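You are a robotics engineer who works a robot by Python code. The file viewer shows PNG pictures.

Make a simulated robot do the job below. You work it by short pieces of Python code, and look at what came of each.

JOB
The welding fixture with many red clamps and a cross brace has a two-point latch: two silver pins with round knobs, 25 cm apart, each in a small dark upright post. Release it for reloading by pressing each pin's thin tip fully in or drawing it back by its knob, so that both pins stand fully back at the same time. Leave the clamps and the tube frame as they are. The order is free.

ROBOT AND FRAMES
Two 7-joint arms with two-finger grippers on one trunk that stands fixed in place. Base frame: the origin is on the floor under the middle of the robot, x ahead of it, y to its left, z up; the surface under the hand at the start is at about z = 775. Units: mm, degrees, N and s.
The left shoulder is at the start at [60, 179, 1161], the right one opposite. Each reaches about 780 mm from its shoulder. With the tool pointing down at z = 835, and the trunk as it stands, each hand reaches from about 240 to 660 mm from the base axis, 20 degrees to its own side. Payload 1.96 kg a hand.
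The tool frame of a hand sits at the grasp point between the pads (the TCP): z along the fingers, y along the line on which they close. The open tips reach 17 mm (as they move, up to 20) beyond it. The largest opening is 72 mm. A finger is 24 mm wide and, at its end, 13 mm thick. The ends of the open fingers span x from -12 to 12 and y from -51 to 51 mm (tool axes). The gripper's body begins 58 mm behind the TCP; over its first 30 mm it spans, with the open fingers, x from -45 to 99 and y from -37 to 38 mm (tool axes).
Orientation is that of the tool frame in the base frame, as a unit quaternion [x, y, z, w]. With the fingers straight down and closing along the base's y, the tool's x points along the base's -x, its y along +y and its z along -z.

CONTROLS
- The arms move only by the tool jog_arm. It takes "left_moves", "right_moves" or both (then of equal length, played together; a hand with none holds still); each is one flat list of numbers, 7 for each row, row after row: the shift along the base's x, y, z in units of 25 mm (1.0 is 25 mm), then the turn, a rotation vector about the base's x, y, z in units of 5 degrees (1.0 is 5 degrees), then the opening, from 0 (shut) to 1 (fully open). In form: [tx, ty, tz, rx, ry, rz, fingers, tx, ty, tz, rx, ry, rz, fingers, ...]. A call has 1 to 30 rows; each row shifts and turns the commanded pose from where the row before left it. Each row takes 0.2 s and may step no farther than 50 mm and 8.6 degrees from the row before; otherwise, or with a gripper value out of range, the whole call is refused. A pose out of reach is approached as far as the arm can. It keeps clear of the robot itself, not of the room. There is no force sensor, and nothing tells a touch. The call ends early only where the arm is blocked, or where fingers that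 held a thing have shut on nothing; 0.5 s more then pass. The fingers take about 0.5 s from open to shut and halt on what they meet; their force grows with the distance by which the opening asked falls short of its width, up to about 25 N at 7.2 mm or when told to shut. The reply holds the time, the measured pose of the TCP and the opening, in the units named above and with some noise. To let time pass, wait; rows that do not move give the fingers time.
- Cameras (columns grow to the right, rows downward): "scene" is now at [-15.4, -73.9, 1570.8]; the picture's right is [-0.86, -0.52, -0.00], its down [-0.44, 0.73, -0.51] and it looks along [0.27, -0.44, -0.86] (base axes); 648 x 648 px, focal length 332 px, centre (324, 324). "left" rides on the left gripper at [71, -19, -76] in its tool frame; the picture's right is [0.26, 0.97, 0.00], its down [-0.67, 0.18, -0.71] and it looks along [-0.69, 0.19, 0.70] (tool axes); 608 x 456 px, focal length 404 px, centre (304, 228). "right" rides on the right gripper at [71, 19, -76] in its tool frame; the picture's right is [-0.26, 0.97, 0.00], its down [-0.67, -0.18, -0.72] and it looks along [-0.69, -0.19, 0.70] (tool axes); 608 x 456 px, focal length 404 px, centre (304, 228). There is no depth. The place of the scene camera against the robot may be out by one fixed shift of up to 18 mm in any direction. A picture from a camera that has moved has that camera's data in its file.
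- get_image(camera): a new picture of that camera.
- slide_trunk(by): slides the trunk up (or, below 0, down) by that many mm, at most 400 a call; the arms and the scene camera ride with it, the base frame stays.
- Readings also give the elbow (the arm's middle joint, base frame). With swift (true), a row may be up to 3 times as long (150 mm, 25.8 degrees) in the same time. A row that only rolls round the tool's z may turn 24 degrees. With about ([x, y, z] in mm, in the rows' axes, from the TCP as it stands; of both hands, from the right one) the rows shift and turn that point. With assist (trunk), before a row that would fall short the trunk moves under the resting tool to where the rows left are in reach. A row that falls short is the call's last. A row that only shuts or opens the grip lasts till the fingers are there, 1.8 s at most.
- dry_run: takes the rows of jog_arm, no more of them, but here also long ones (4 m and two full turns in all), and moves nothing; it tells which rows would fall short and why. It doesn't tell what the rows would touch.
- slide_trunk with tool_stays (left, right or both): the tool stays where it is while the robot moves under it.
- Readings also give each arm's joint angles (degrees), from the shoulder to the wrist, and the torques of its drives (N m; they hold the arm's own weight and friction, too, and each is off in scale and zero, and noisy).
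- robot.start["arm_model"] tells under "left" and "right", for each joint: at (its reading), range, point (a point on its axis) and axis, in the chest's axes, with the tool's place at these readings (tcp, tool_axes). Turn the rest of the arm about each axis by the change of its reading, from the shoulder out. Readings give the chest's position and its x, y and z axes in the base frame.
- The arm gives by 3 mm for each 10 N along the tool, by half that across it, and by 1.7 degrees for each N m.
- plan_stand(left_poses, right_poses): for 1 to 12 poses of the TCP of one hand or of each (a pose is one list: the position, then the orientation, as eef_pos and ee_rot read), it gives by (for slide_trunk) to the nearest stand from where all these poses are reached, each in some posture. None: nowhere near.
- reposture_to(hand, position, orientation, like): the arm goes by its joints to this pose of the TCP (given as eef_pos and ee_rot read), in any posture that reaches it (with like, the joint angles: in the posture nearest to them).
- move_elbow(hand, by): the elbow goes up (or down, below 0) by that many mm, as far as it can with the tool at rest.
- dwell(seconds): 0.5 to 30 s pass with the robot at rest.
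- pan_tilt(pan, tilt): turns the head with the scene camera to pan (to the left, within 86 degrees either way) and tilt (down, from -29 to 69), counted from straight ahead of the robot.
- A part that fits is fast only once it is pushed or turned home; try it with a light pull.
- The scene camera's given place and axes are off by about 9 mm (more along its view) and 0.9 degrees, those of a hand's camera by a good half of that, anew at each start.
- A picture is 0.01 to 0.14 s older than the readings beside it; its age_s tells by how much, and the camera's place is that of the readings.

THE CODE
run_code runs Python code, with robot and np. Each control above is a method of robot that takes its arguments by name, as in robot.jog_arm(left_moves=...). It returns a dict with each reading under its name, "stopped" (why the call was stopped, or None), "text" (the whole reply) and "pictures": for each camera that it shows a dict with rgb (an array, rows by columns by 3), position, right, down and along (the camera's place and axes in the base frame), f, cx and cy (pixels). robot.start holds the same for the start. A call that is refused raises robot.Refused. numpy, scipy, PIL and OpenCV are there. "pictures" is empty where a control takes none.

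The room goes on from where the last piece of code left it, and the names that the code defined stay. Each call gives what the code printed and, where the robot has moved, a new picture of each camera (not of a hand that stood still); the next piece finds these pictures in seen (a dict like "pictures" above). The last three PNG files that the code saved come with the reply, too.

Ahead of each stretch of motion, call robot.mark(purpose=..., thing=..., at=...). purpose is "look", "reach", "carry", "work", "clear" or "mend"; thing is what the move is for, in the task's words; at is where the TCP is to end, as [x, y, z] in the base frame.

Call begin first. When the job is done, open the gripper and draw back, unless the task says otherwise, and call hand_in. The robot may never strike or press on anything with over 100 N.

Request:
begin()

```text
The code runs in /workdir/runs/start0.
time_s: 0.0
left_eef_pos: [446.3, -7.5, 1045.0]
left_ee_rot: [0.0, 1.0, 0.001, 0.0]
left_finger_gap: 71.9
left_joint angles: [-23.4, 26.6, 2.5, 98.8, -1.4, 54.7, 26.4]
left_joint torques: [0.22, -16.65, 0.78, -5.08, 0.06, -0.08, 0.15]
left_elbow: [198.5, 117.0, 1388.0]
right_eef_pos: [68.0, -527.0, 978.5]
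right_ee_rot: [0.0, 1.0, 0.0, 0.0]
right_finger_gap: 72.2
right_joint angles: [83.5, 22.1, -5.7, 121.6, 3.6, 36.4, -91.7]
right_joint torques: [0.07, -9.57, -1.2, -3.6, 0.16, 0.09, -0.06]
right_elbow: [71.9, -312.2, 1399.8]
trunk travel left (down, up): [-706.0, 284.0]
chest position: [0.4, -2.2, 1159.7]
chest axes: [[1.0, 0.0, -0.0008], [0.0, 1.0, 0.0015], [0.0008, -0.0015, 1.0]]
head pan, tilt: [-58.8, 59.0]
at 0 s; pictures: scene, right, left
```

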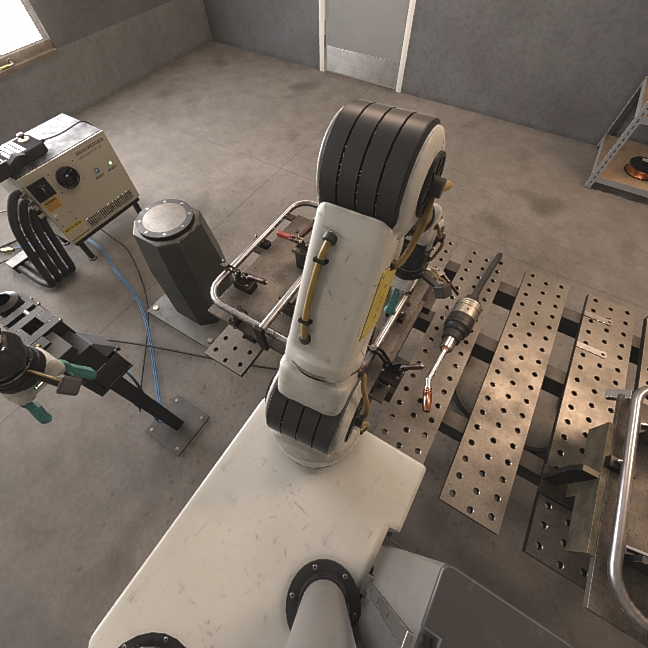

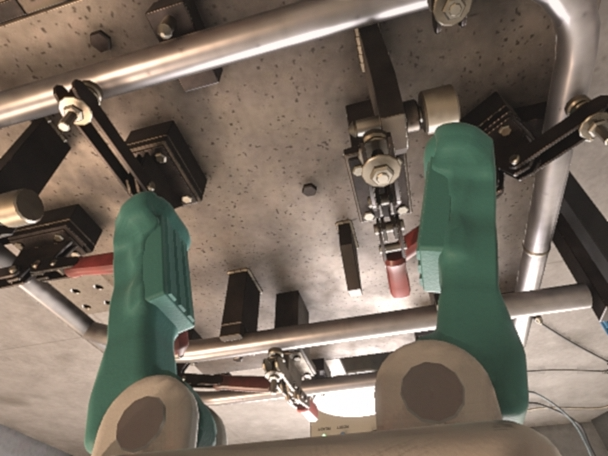

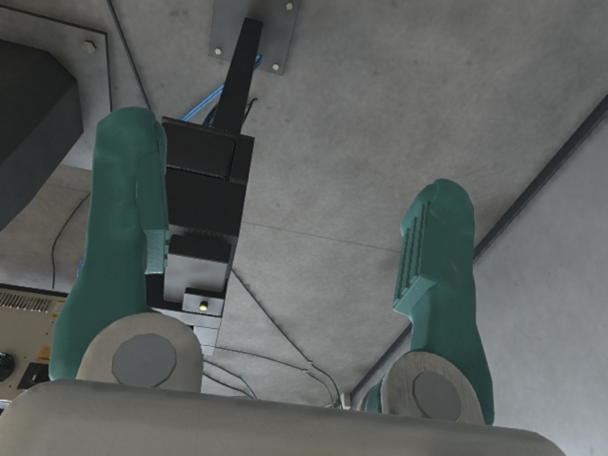

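```python
from PIL import Image
import json
s=robot.start
print(s.keys())
print(s['text'])
print(s['arm_model'])
for k,p in s['pictures'].items():
    print(k,{a:(np.round(b,3).tolist() if a!='rgb' else b.shape) for a,b in p.items()})
def save(p,name,box=None,sc=2):
    im=Image.fromarray(p['rgb'])
    if box: im=im.crop(box)
    im=im.resize((int(im.width*sc),int(im.height*sc)),Image.LANCZOS); im.save(name)
save(s['pictures']['scene'],'a.png',(190,170,470,450),4)
save(s['pictures']['right'],'b.png',None,2)
```

```text
dict_keys(['stopped', 'text', 'time_s', 'left_eef_pos', 'left_ee_rot', 'left_finger_gap', 'left_joint angles', 'left_joint torques', 'left_elbow', 'right_eef_pos', 'right_ee_rot', 'right_finger_gap', 'right_joint angles', 'right_joint torques', 'right_elbow', 'trunk travel left (down, up)', 'chest position', 'chest axes', 'head pan, tilt', 'pictures', 'arm_model'])
time_s: 0.0
left_eef_pos: [446.3, -7.5, 1045.0]
left_ee_rot: [0.0, 1.0, 0.001, 0.0]
left_finger_gap: 71.9
left_joint angles: [-23.4, 26.6, 2.5, 98.8, -1.4, 54.7, 26.4]
left_joint torques: [0.22, -16.65, 0.78, -5.08, 0.06, -0.08, 0.15]
left_elbow: [198.5, 117.0, 1388.0]
right_eef_pos: [68.0, -527.0, 978.5]
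right_ee_rot: [0.0, 1.0, 0.0, 0.0]
right_finger_gap: 72.2
right_joint angles: [83.5, 22.1, -5.7, 121.6, 3.6, 36.4, -91.7]
right_joint torques: [0.07, -9.57, -1.2, -3.6, 0.16, 0.09, -0.06]
right_elbow: [71.9, -312.2, 1399.8]
trunk travel left (down, up): [-706.0, 284.0]
chest position: [0.4, -2.2, 1159.7]
chest axes: [[1.0, 0.0, -0.0008], [0.0, 1.0, 0.0015], [0.0008, -0.0015, 1.0]]
head pan, tilt: [-58.8, 59.0]
{'left': {'at': [-23.39, 26.58, 2.53, 98.78, -1.36, 54.65, 26.44], 'range': [[-129.0, 129.0], [-18.0, 155.0], [-147.0, 147.0], [2.0, 147.0], [-164.0, 164.0], [-115.0, 55.0], [-172.0, 172.0]], 'point': [[59.2, 180.1, -99.8], [59.1, 180.3, 0.2], [92.3, 166.0, 72.6], [197.5, 119.0, 226.3], [289.0, 74.4, 196.7], [444.6, -3.1, 73.9], [444.6, -3.3, 3.9]], 'axis': [[-0.0008, 0.0015, 1.0], [0.397, 0.9178, -0.0011], [-0.4099, 0.1763, -0.8949], [0.4329, 0.9012, -0.0208], [-0.7309, 0.3643, 0.5771], [0.4453, 0.8954, -0.0014], [-0.0009, 0.002, 1.0]], 'slides': [False, False, False, False, False, False, False], 'tcp': [444.7, -3.5, -114.1], 'tool_axes': [[-1.0, 0.0, -0.0009], [0.0, 1.0, -0.002], [0.0009, -0.002, -1.0]]}, 'right': {'at': [83.55, 22.11, -5.71, 121.58, 3.61, 36.44, -91.75], 'range': [[-129.0, 129.0], [-18.0, 155.0], [-147.0, 147.0], [2.0, 147.0], [-164.0, 164.0], [-115.0, 55.0], [-172.0, 172.0]], 'point': [[59.2, -177.0, -99.3], [59.1, -176.8, 0.7], [62.5, -207.0, 75.8], [70.5, -309.4, 238.0], [70.1, -396.8, 178.1], [66.4, -523.6, 7.1], [66.4, -523.7, -62.9]], 'axis': [[0.0008, -0.0015, -1.0], [0.9937, 0.1124, 0.0006], [0.0416, -0.3726, 0.9271], [0.9991, 0.0202, -0.0367], [-0.0175, -0.5952, -0.8034], [0.9995, -0.0304, 0.0008], [0.0007, -0.002, -1.0]], 'slides': [False, False, False, False, False, False, False], 'tcp': [66.5, -523.9, -180.9], 'tool_axes': [[-1.0, -0.0001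, -0.0007], [-0.0001, 1.0, -0.002], [0.0007, -0.002, -1.0]]}}
scene {'position': [-15.4, -73.9, 1570.8], 'right': [-0.855, -0.518, -0.0], 'down': [-0.445, 0.734, -0.514], 'along': [0.266, -0.439, -0.858], 'f': 332.5, 'cx': 324.0, 'cy': 324.0, 'age_s': 0.039, 'rgb': (648, 648, 3)}
right {'position': [-2.3, -506.5, 1054.1], 'right': [0.262, 0.965, 0.001], 'down': [0.676, -0.184, 0.714], 'along': [0.689, -0.186, -0.7], 'f': 404.4, 'cx': 304.0, 'cy': 228.0, 'age_s': 0.037, 'rgb': (456, 608, 3)}
left {'position': [376.4, -26.1, 1119.9], 'right': [-0.262, 0.965, 0.0], 'down': [0.675, 0.183, 0.715], 'along': [0.69, 0.187, -0.699], 'f': 404.4, 'cx': 304.0, 'cy': 228.0, 'age_s': 0.044, 'rgb': (456, 608, 3)}
at 0 s; pictures: a.png, b.png
```

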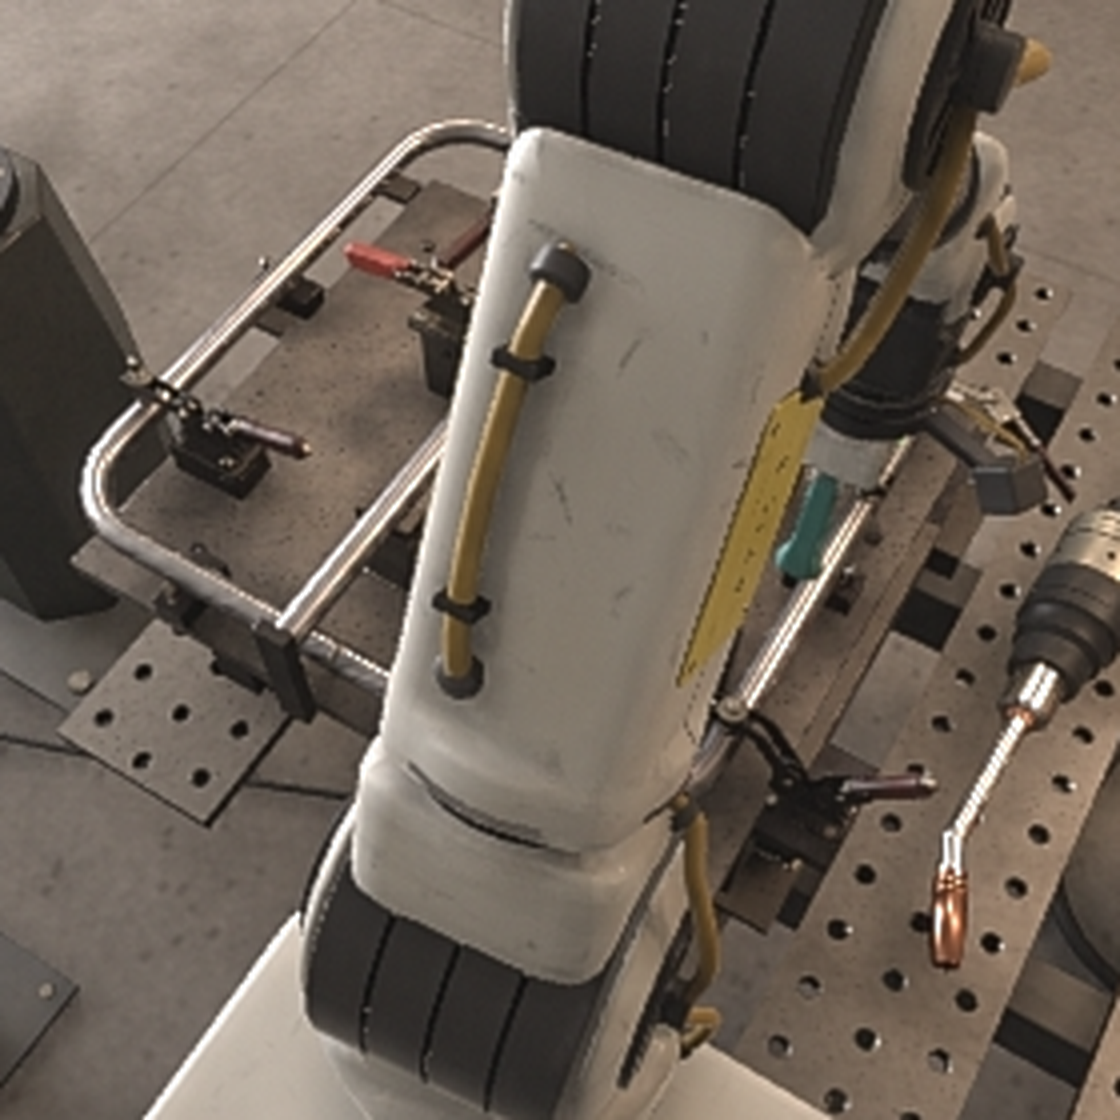

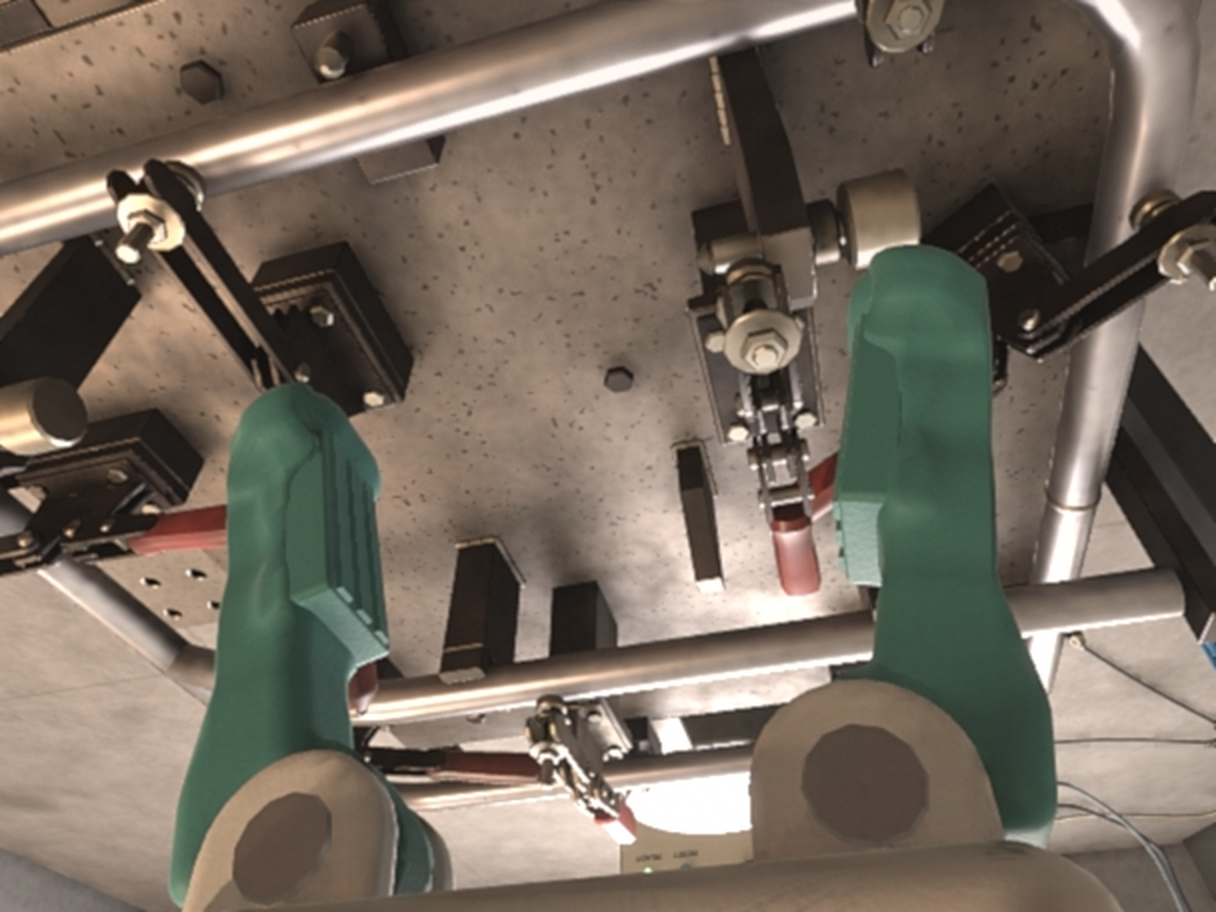

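```python
def grab(cam,n=6):
    ps=[robot.get_image(camera=cam)['pictures'][cam] for i in range(n)]
    p=dict(ps[0]); p['rgb']=np.mean([q['rgb'].astype(float) for q in ps],0).round().astype(np.uint8)
    for k in ['position','right','down','along']: p[k]=np.mean([q[k] for q in ps],0)
    return p
def ray(p,u,v):
    d=np.array(p['along'])+np.array(p['right'])*(u-p['cx'])/p['f']+np.array(p['down'])*(v-p['cy'])/p['f']
    return np.array(p['position']),d/np.linalg.norm(d)
def atz(p,u,v,z):
    o,d=ray(p,u,v); return o+d*(z-o[2])/d[2]
def proj(p,X):
    r=np.array(X,float)-np.array(p['position']); z=r@np.array(p['along'])
    return np.array([p['cx']+p['f']*(r@np.array(p['right']))/z,p['cy']+p['f']*(r@np.array(p['down']))/z])
from PIL import ImageDraw
def zoom(p,name,box,sc,gamma=0.75,grid=10,pts=None):
    a=(255*(p['rgb']/255.)**gamma).astype(np.uint8)
    im=Image.fromarray(a).crop(box); im=im.resize((int(im.width*sc),int(im.height*sc)),Image.BICUBIC)
    d=ImageDraw.Draw(im)
    if grid:
        for u in range(-(-box[0]//grid)*grid,box[2],grid):
            x=(u-box[0])*sc; d.line([(x,0),(x,8)],fill=(255,255,0)); d.text((x+2,8),str(u),fill=(255,255,0))
        for v in range(-(-box[1]//grid)*grid,box[3],grid):
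            y=(v-box[1])*sc; d.line([(0,y),(8,y)],fill=(255,255,0)); d.text((10,y-5),str(v),fill=(255,255,0))
    if pts is not None:
        for q in pts:
            x=(q[0]-box[0])*sc;y=(q[1]-box[1])*sc; d.ellipse([x-2,y-2,x+2,y+2],fill=(0,255,255))
    im.save(name)
R0=grab('right'); S0=grab('scene')
zoom(R0,'a.png',(320,10,490,230),5)
zoom(R0,'b.png',(0,70,220,310),4.5)
zoom(S0,'c.png',(0,0,648,648),1.8,grid=50)
print(R0['position'],atz(R0,440,108,872),atz(R0,20,207,872))
```

```text
[  -2.3 -506.5 1054.1] [ 112.91523658 -467.93816096  872.        ] [ 113.77022013 -717.28524254  872.        ]
at 0 s; pictures: a.png, b.png, c.png
```

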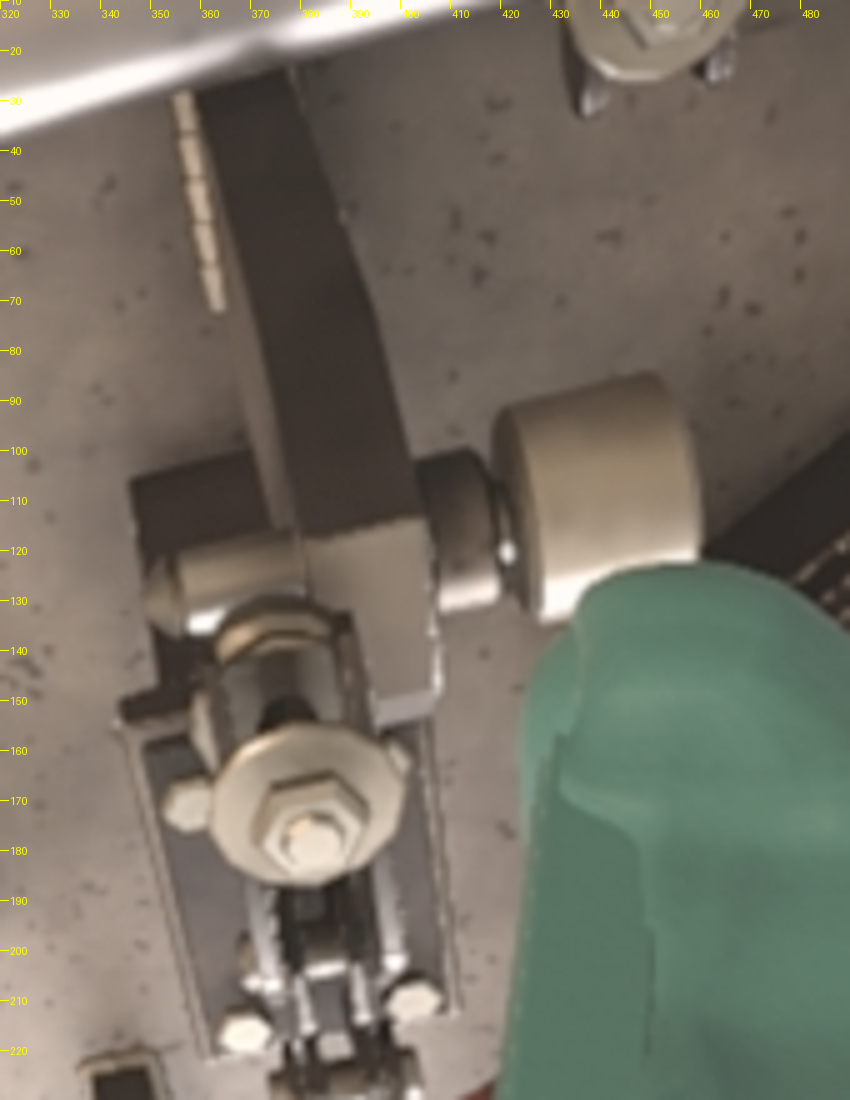

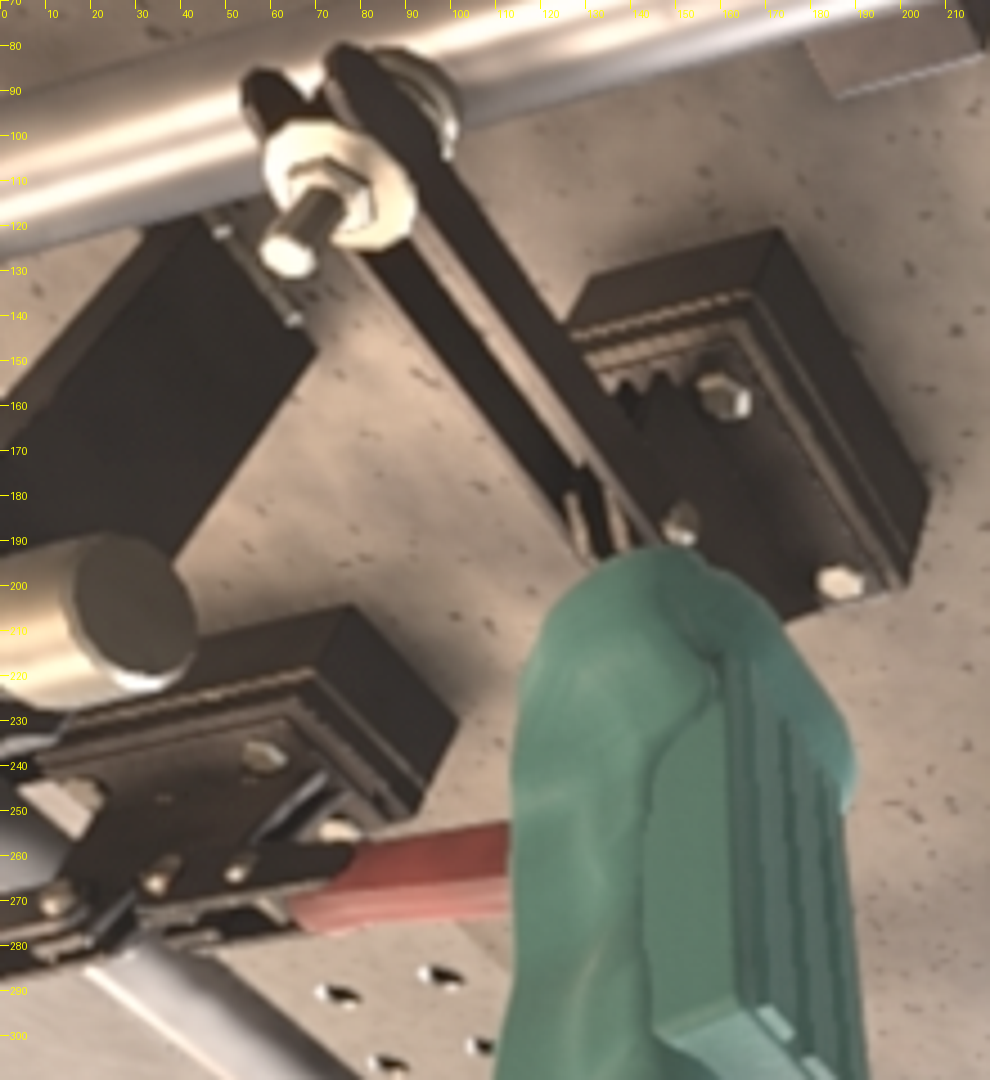

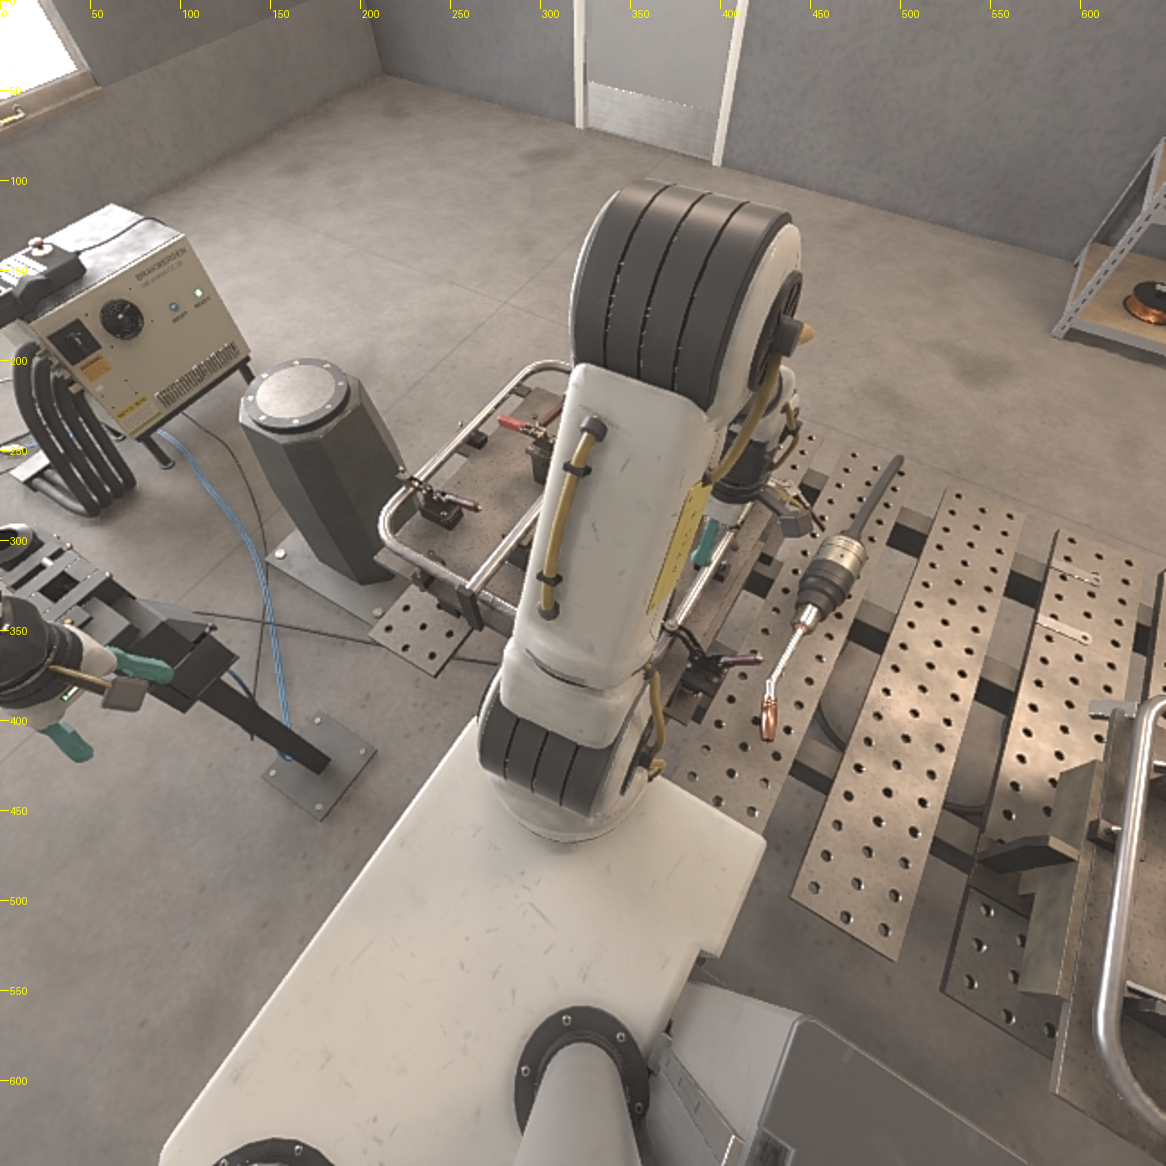

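```python
def tri(*obs):
    A=np.zeros((3,3));b=np.zeros(3)
    for p,u,v in obs:
        o,d=ray(p,u,v);M=np.eye(3)-np.outer(d,d);A+=M;b+=M@o
    X=np.linalg.solve(A,b)
    return np.round(X,1),[round(float(np.linalg.norm(np.cross(X-ray(p,u,v)[0],ray(p,u,v)[1]))),1) for p,u,v in obs]
X,e=tri((R0,454,8),(S0,373.3,347));print('spindle',X,e)
dep=(X-R0['position'])@R0['along'];print(dep,37*dep/404.4)
print('brace end',tri((R0,588,297),(S0,262,327)))
for dp in (160,170,180,190,200):
    o,d=ray(R0,382,179);print(dp,38*dp/404.4,np.round(o+d*dp/(d@R0['along'])))
print('post1 base',atz(R0,365,72,775),atz(R0,378,24,775))
print('post2 base',atz(R0,70,148,775),atz(R0,44,119,775))
print(robot.dry_run(right_moves=[45/25,62/25,-10/25,0,0,-18,0.7, 0,0,-92/25,0,0,0,0.7, 0,0,90/25,0,0,0,0.7, 0,-10,0,0,0,0,0.7, 0,0,-90/25,0,0,0,0.7])['text'])
zoom(R0,'a.png',(400,0,608,220),5)
zoom(R0,'b.png',(320,120,460,310),5)
```

```text
spindle [  75.7 -453.4  844.4] [2.7, 2.7]
190.71543000000014 17.449235682492596
brace end (array([ 332.6, -350.9,  858.7]), [0.4, 0.4])
160 15.03461918892186 [ 103. -503.  928.]
170 15.974282888229476 [ 110. -503.  920.]
180 16.913946587537094 [ 116. -502.  913.]
190 17.85361028684471 [ 123. -502.  905.]
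200 18.793273986152325 [ 129. -502.  897.]
post1 base [ 131.6493821  -497.78602841  775.        ] [ 102.05036287 -484.56537566  775.        ]
post2 base [ 131.67516776 -741.20633664  775.        ] [ 103.59331292 -742.99868001  775.        ]
right hand would fall short: row 4, 5 (row 4: joint 6 at its end (1 is at the shoulder); short by 32.0 mm and 0.0 degrees; another posture of the arm reaches the last pose; with assist the robot looks for a place from which the rows are in reach)
at 0 s; pictures: scene, a.png, b.png
```

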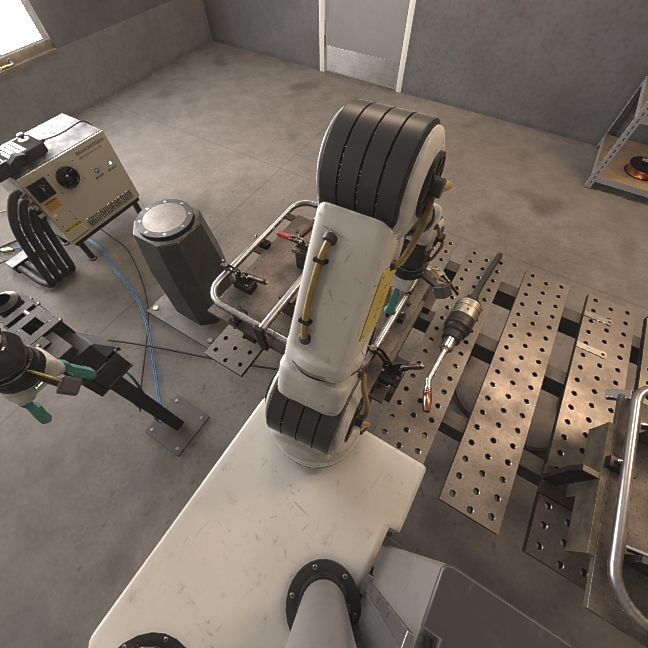

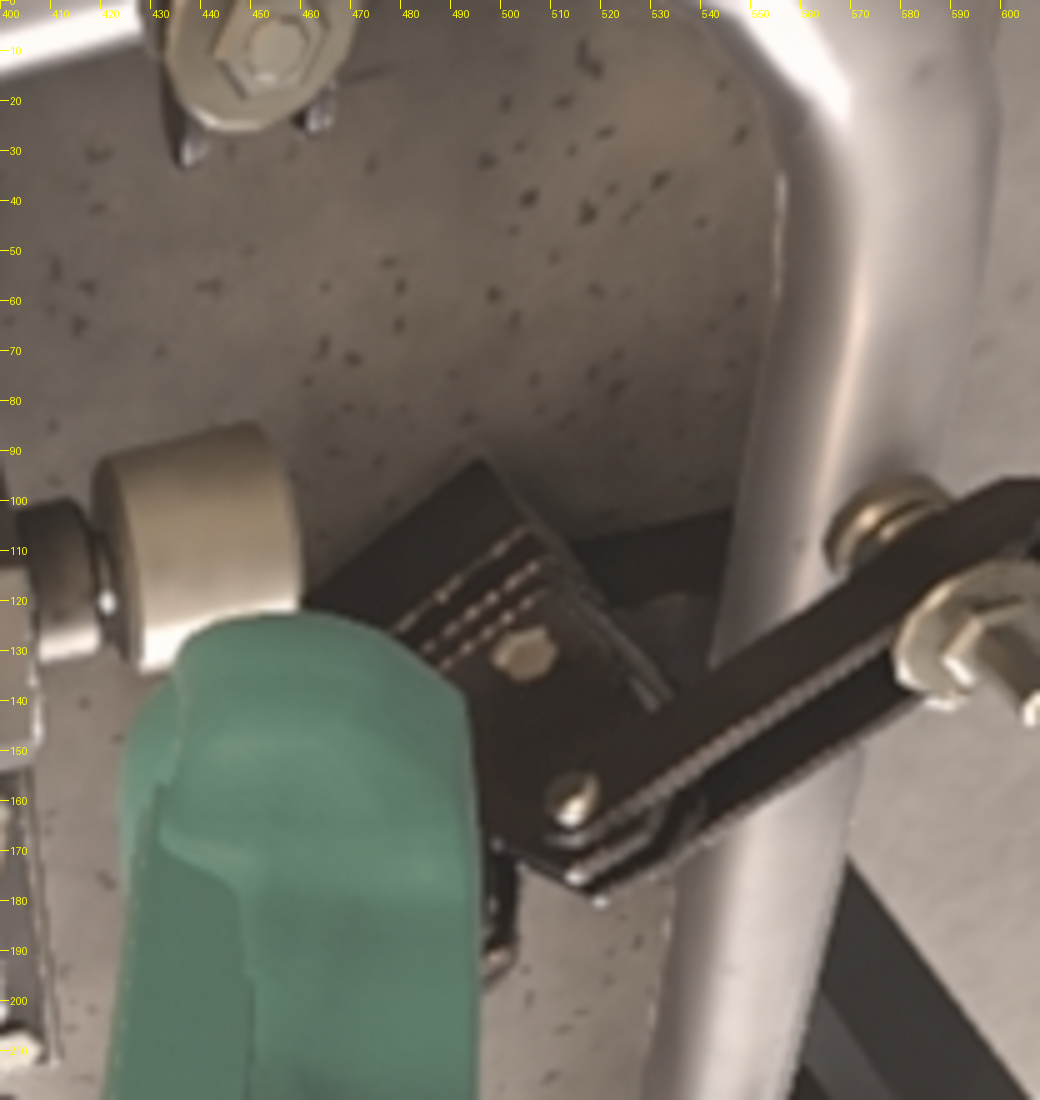

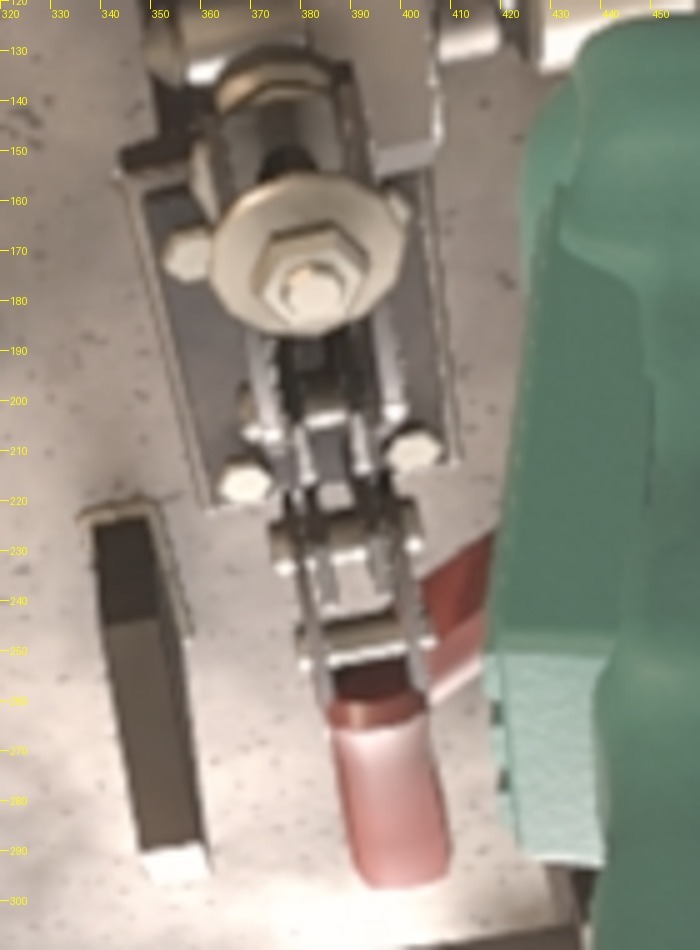

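```python
from scipy.spatial.transform import Rotation as Rot, Slerp
state={'r':robot.start}
def cur():
    r=state['r']; return np.array(r['right_eef_pos']),Rot.from_quat(r['right_ee_rot'])
def rows_from(P,Rs,G):
    out=[]
    for i in range(1,len(P)):
        out+=list((P[i]-P[i-1])/25)+list(np.degrees((Rs[i]*Rs[i-1].inv()).as_rotvec())/5)+[float(G[i])]
    return [float(x) for x in out]
def ease(n,k=0.6):
    t=np.linspace(0,1,n+1); return (1-k)*t+k*(0.5-0.5*np.cos(np.pi*t))
def line(p1,R1,g0,g1,n,p0=None,Ra=None,k=0.6):
    if p0 is None: p0,Ra=cur()
    s=ease(n,k); sl=Slerp([0,1],Rot.concatenate([Ra,R1]))
    return rows_from([p0+(np.array(p1)-p0)*a for a in s],[sl(min(1,a)) for a in s],[g0+(g1-g0)*a for a in s])
def go(rows,**kw):
    r=robot.jog_arm(right_moves=rows,**kw); state['r']=r
    print('stopped',r['stopped'],'t',r['time_s'])
    for k in ['right_eef_pos','right_ee_rot','right_finger_gap','right_joint angles','right_joint torques','chest position']: print(' ',k,r[k])
    return r
Rdown=Rot.from_quat([0,1,0,0])
Rg=Rot.from_euler('x',-10,degrees=True)*Rot.from_euler('z',-90,degrees=True)*Rdown
print(np.round(Rg.as_matrix(),3))
ax=Rg.as_matrix()[:,2]
K1=np.array([113,-466,874.])
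pre=K1-ax*88
rows=line(pre,Rg,1,0.65,15)
print(pre,np.abs(np.array(rows).reshape(-1,7)).max(0))
d=robot.dry_run(right_moves=rows+list(ax*88/25)+[0,0,0,.65]+list(-ax*88/25)+[0,0,0,.65]+[0,-10,0,0,0,0,.65]+list(ax*88/25)+[0,0,0,.65]);print(d['text'])
if 'fall short' not in d['text'] or 'no row' in d['text'].lower():
    robot.mark(purpose='reach',thing='knob of the near latch pin',at=[float(x) for x in pre])
    go(rows)
```

```text
[[-0.     1.     0.   ]
 [ 0.985  0.    -0.174]
 [-0.174 -0.    -0.985]]
[ 113.         -450.71896037  960.66308227] [0.16089074 0.2727314  0.06377322 0.1403715  0.1403715  1.60445363
 0.98837216]
every row is in reach
stopped None t 4.5
  right_eef_pos [113.3, -451.0, 959.3]
  right_ee_rot [0.704, 0.705, -0.06, 0.061]
  right_finger_gap 46.9
  right_joint angles [51.3, 12.4, -26.7, 145.1, 14.3, 14.5, -0.7]
  right_joint torques [-0.2, -6.17, -1.47, -2.68, 0.15, -0.11, 0.0]
  chest position [0.6, -1.8, 1159.8]
at 4 s; pictures: scene, right
```

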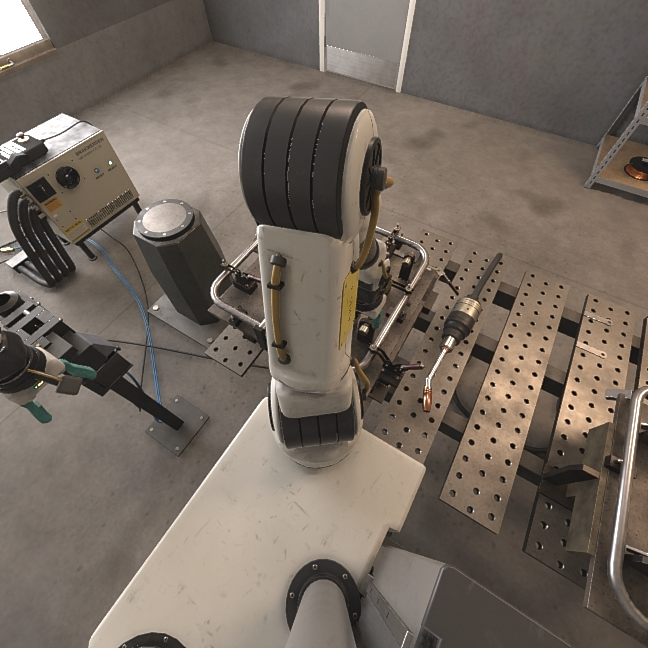

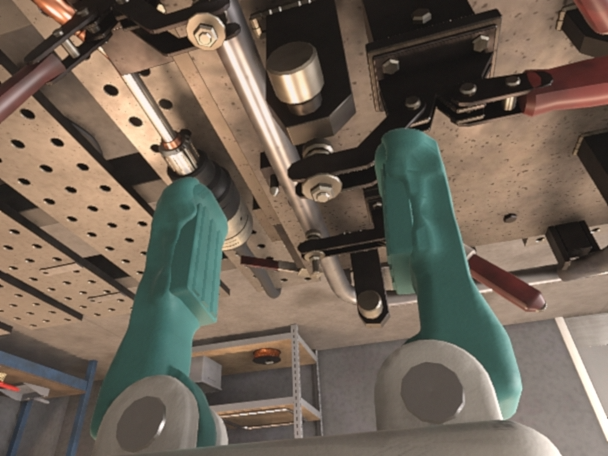

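```python
R1=grab('right'); S1=grab('scene')
print({k:np.round(R1[k],3) for k in ['position','right','down','along']})
zoom(R1,'a.png',(240,10,400,220),5.5)
zoom(R1,'b.png',(320,230,420,340),10)
zoom(S1,'c.png',(340,220,460,360),8)
```

```text
{'position': array([ 132. , -366. , 1024.3]), 'right': array([ 0.965, -0.258,  0.048]), 'down': array([-0.186, -0.543,  0.819]), 'along': array([-0.185, -0.799, -0.572])}
at 4 s; pictures: a.png, b.png, c.png
```

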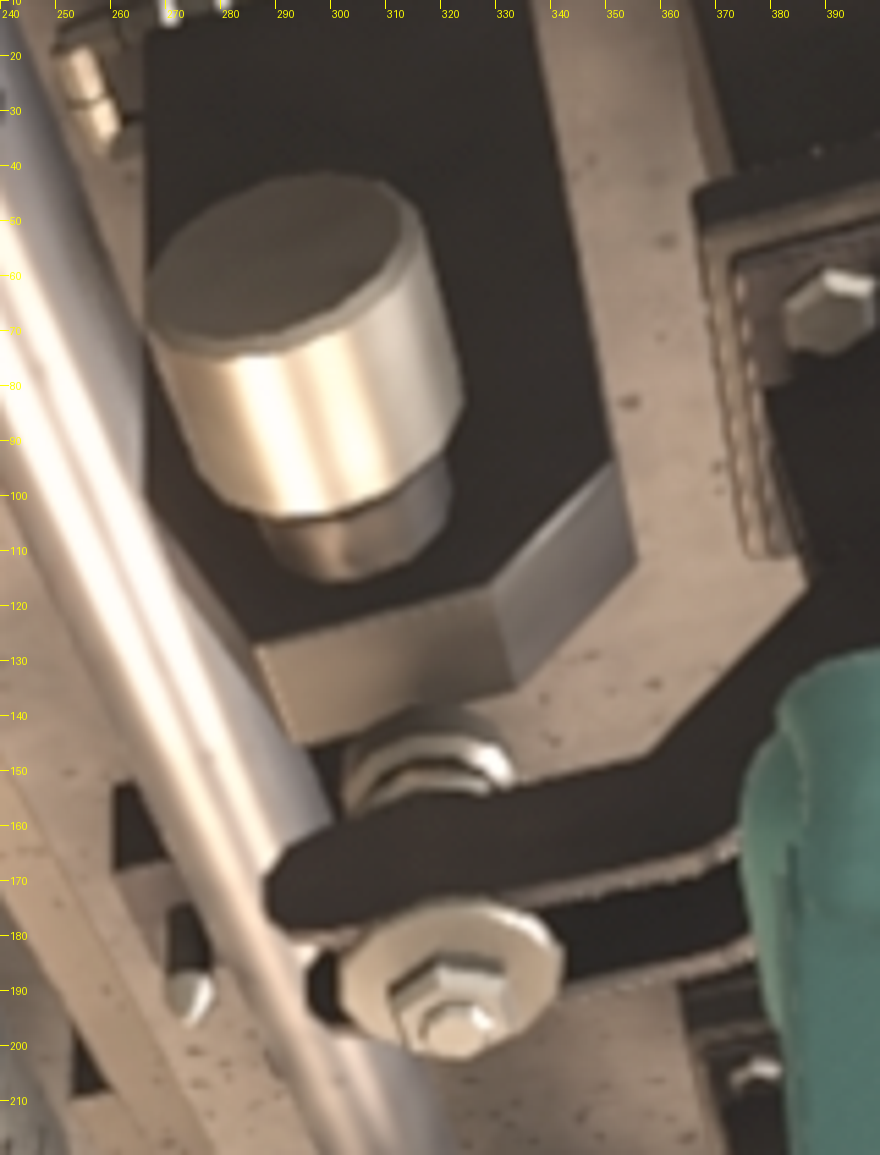

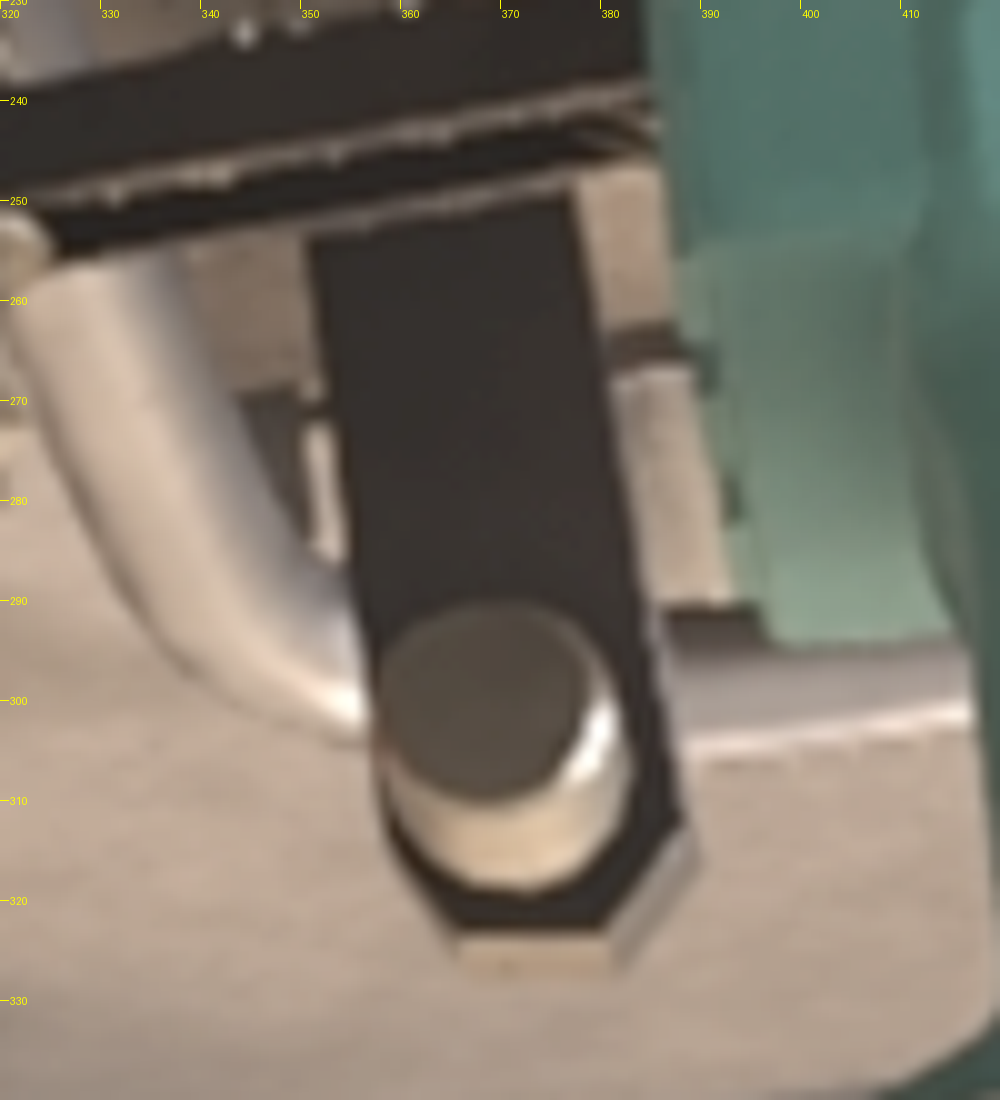

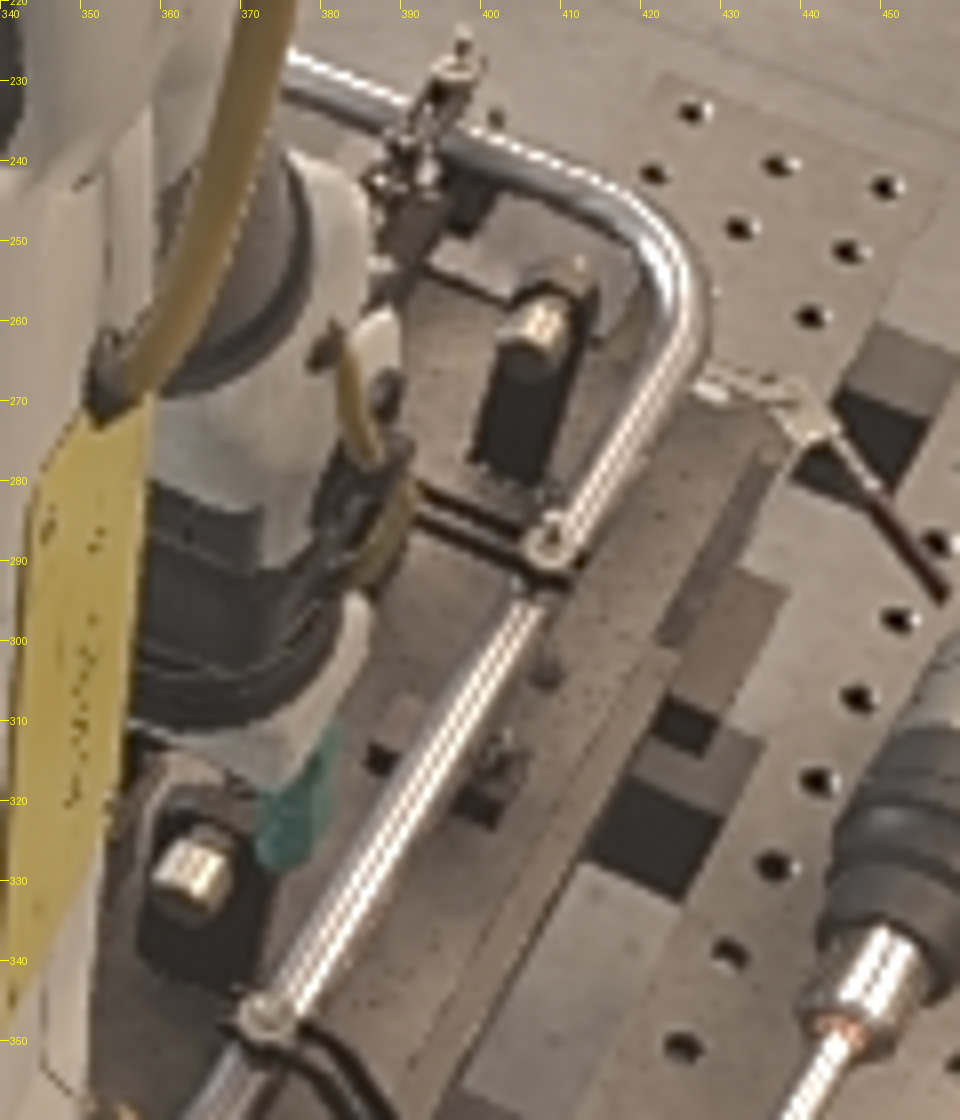

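```python
print('spindle top',tri((R0,382.5,179),(R1,322,197)))
print('post top +y -x',tri((R0,404.5,113.5),(R1,286.5,127.5)))
print('post top +y +x',tri((R0,408,148),(R1,329,116.5)))
print('post top -y -x',tri((R0,380.5,117.5),(R1,293.5,145.5)))
print('knob1 centre',tri((R0,439.5,108),(R1,295.5,73.5)))
print('knob2 face',tri((R0,29.5,204.5),(R1,368.5,300)))
print('clamp tube',tri((R0,454,9),(R1,205,35)))
print('clamp tube2',tri((R0,63,127),(R1,316,275)))
def cyl(c,r,y0,y1):
    return [np.array([c[0]+r*np.cos(a),y,c[2]+r*np.sin(a)]) for y in (y0,y1) for a in np.linspace(0,2*np.pi,24,endpoint=False)]
c,_=tri((R0,439.5,108),(R1,295.5,73.5))
pts=cyl(c,11,c[1]-8,c[1]+8)
zoom(R0,'a.png',(330,60,480,200),6,pts=[proj(R0,x) for x in pts])
zoom(R1,'b.png',(240,10,400,160),6,pts=[proj(R1,x) for x in pts])
p,R=cur()
print('tcp px',proj(R1,p))
g=46.9/2
fp=[p+R.apply([x,s*g,z]) for s in (-1,1) for x in (-12,0,12) for z in (-17,0,17)]
zoom(R1,'c.png',(120,100,480,360),3,pts=[proj(R1,x) for x in fp],grid=20)
```

```text
spindle top (array([ 111.2, -501.1,  915.5]), [2.3, 2.3])
post top +y -x (array([ 101.1, -485.3,  885. ]), [2.4, 2.4])
post top +y +x (array([ 120.6, -485.3,  884.8]), [2.5, 2.5])
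post top -y -x (array([ 100.7, -496.5,  884.8]), [2.0, 2.0])
knob1 centre (array([ 110.3, -467.5,  873.5]), [1.8, 1.8])
knob2 face (array([ 109.8, -704.7,  874.9]), [1.9, 1.9])
clamp tube (array([  74.5, -453.5,  850.1]), [2.9, 2.9])
clamp tube2 (array([  73.7, -656.9,  867.1]), [1.8, 1.8])
tcp px [306.78442181 214.41906176]
at 4 s; pictures: a.png, b.png, c.png
```

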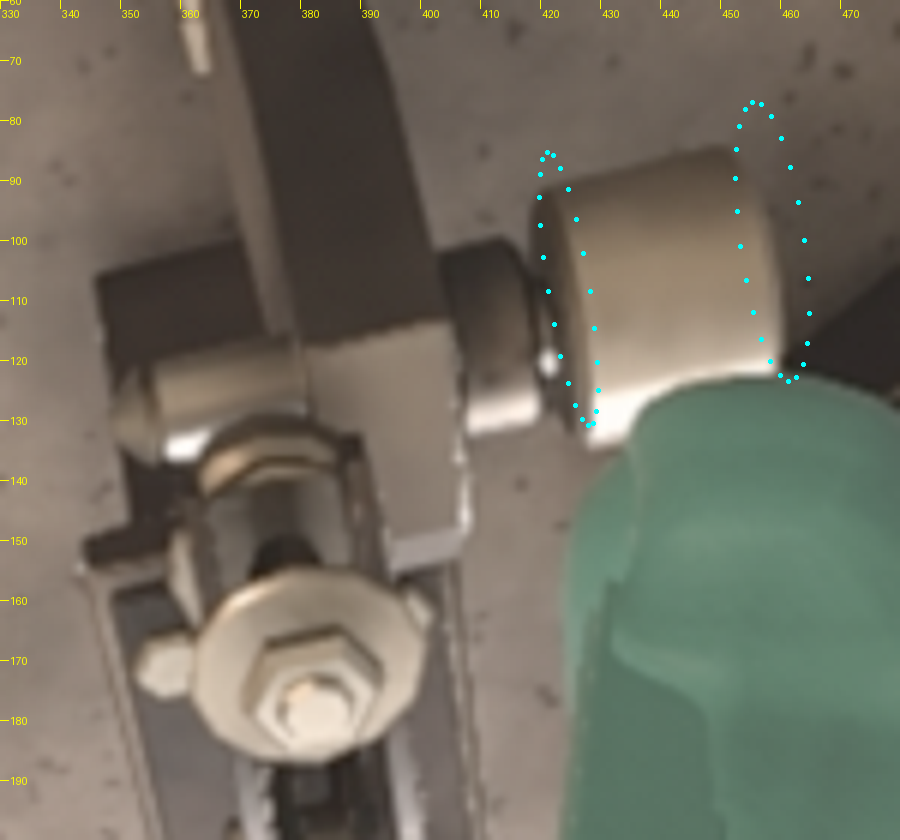

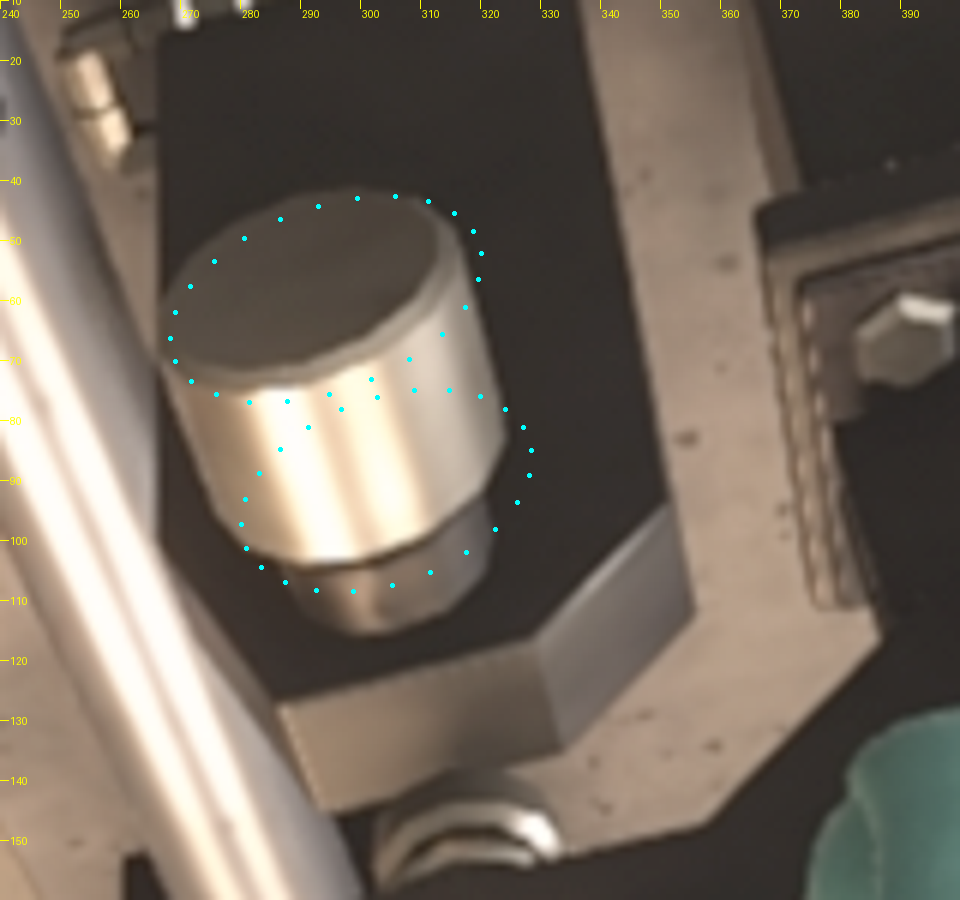

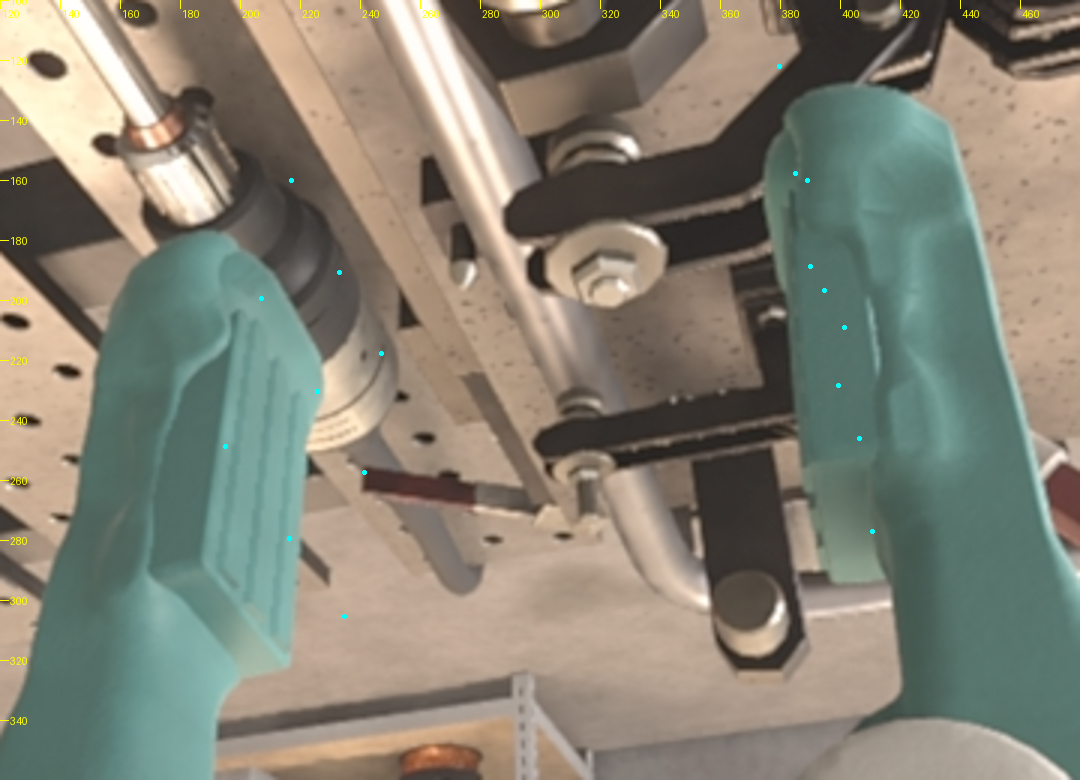

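```python
from scipy.optimize import least_squares
def corr(p,x):
    q=dict(p);M=np.array([p['right'],p['down'],p['along']]).T
    q['position']=np.array(p['position'])+M@x[:3]
    M2=M@Rot.from_rotvec(np.radians(x[3:6])).as_matrix()
    q['right'],q['down'],q['along']=M2.T; return q
pairs=[((382.5,179),(322,197)),((404.5,113.5),(286.5,127.5)),((408,148),(329,116.5)),((380.5,117.5),(293.5,145.5)),((439.5,108),(295.5,73.5)),((29.5,204.5),(368.5,300)),((454,9),(205,35)),((63,127),(316,275)),((309.5,189),(510,218))]
X0=np.array([tri((R0,*a),(R1,*b))[0] for a,b in pairs])
T0=(np.array(robot.start['right_eef_pos']),Rot.from_quat(robot.start['right_ee_rot']));T1=cur()
fobs=[(R0,T0,36.1,0,[(1,-1,166,293),(-1,-1,193,327),(1,1,418,250),(-1,1,420,291)]),(R1,T1,23.45,1,[(1,-1,188,289),(-1,-1,217,321),(1,1,387,254),(-1,1,393,294)])]
def res(z):
    x=z[:6];w,zb0,zb1,dg=z[6:10];X=z[10:].reshape(-1,3);A=corr(R0,x);B=corr(R1,x);r=[]
    for (a,b),P in zip(pairs,X): r+=list(proj(A,P)-a)+list(proj(B,P)-b)
    for p,(t,R),g,i,ob in fobs:
        q=corr(p,x)
        for sx,sy,u,v in ob: r+=list((proj(q,t+R.apply([sx*w,sy*(g+dg),(zb0,zb1)[i]]))-(u,v))/2)
    r+=list(x[:3]/3.5)+list(x[3:]/0.4)+[(w-10)/3,(zb0+17)/5,(zb1+15)/5,dg/1.]
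    return np.array(r)
o=least_squares(res,np.r_[np.zeros(6),10,-17,-15,0,X0.ravel()])
cx=o.x[:6];print(np.round(o.x[:10],2),np.round(np.abs(o.fun).max(),2));print(np.round(o.x[10:].reshape(-1,3),1))
c=o.x[10:].reshape(-1,3)[4]
pts=cyl(c,10.5,c[1]-7.5,c[1]+7.5)
zoom(R0,'a.png',(330,60,480,200),6,pts=[proj(corr(R0,cx),x) for x in pts])
zoom(R1,'b.png',(240,10,400,160),6,pts=[proj(corr(R1,cx),x) for x in pts])
print('tip',atz(corr(R0,cx),349,129,c[2]))
```

```text
[  9.37 -33.41 -21.46  -6.58  -2.97  -3.6   11.03  -4.87  -7.46   5.28] 46.02
[[ 110.2 -498.5  899.4]
 [  96.1 -483.5  866. ]
 [ 119.2 -482.6  865.2]
 [  95.7 -496.   867.2]
 [ 106.6 -464.   851.3]
 [ 106.  -727.6  882.3]
 [  64.8 -451.8  827.7]
 [  64.1 -670.6  871.2]
 [ 203.7 -576.3  854.7]]
tip [ 112.83867079 -516.21667736  851.34378157]
at 4 s; pictures: a.png, b.png
```

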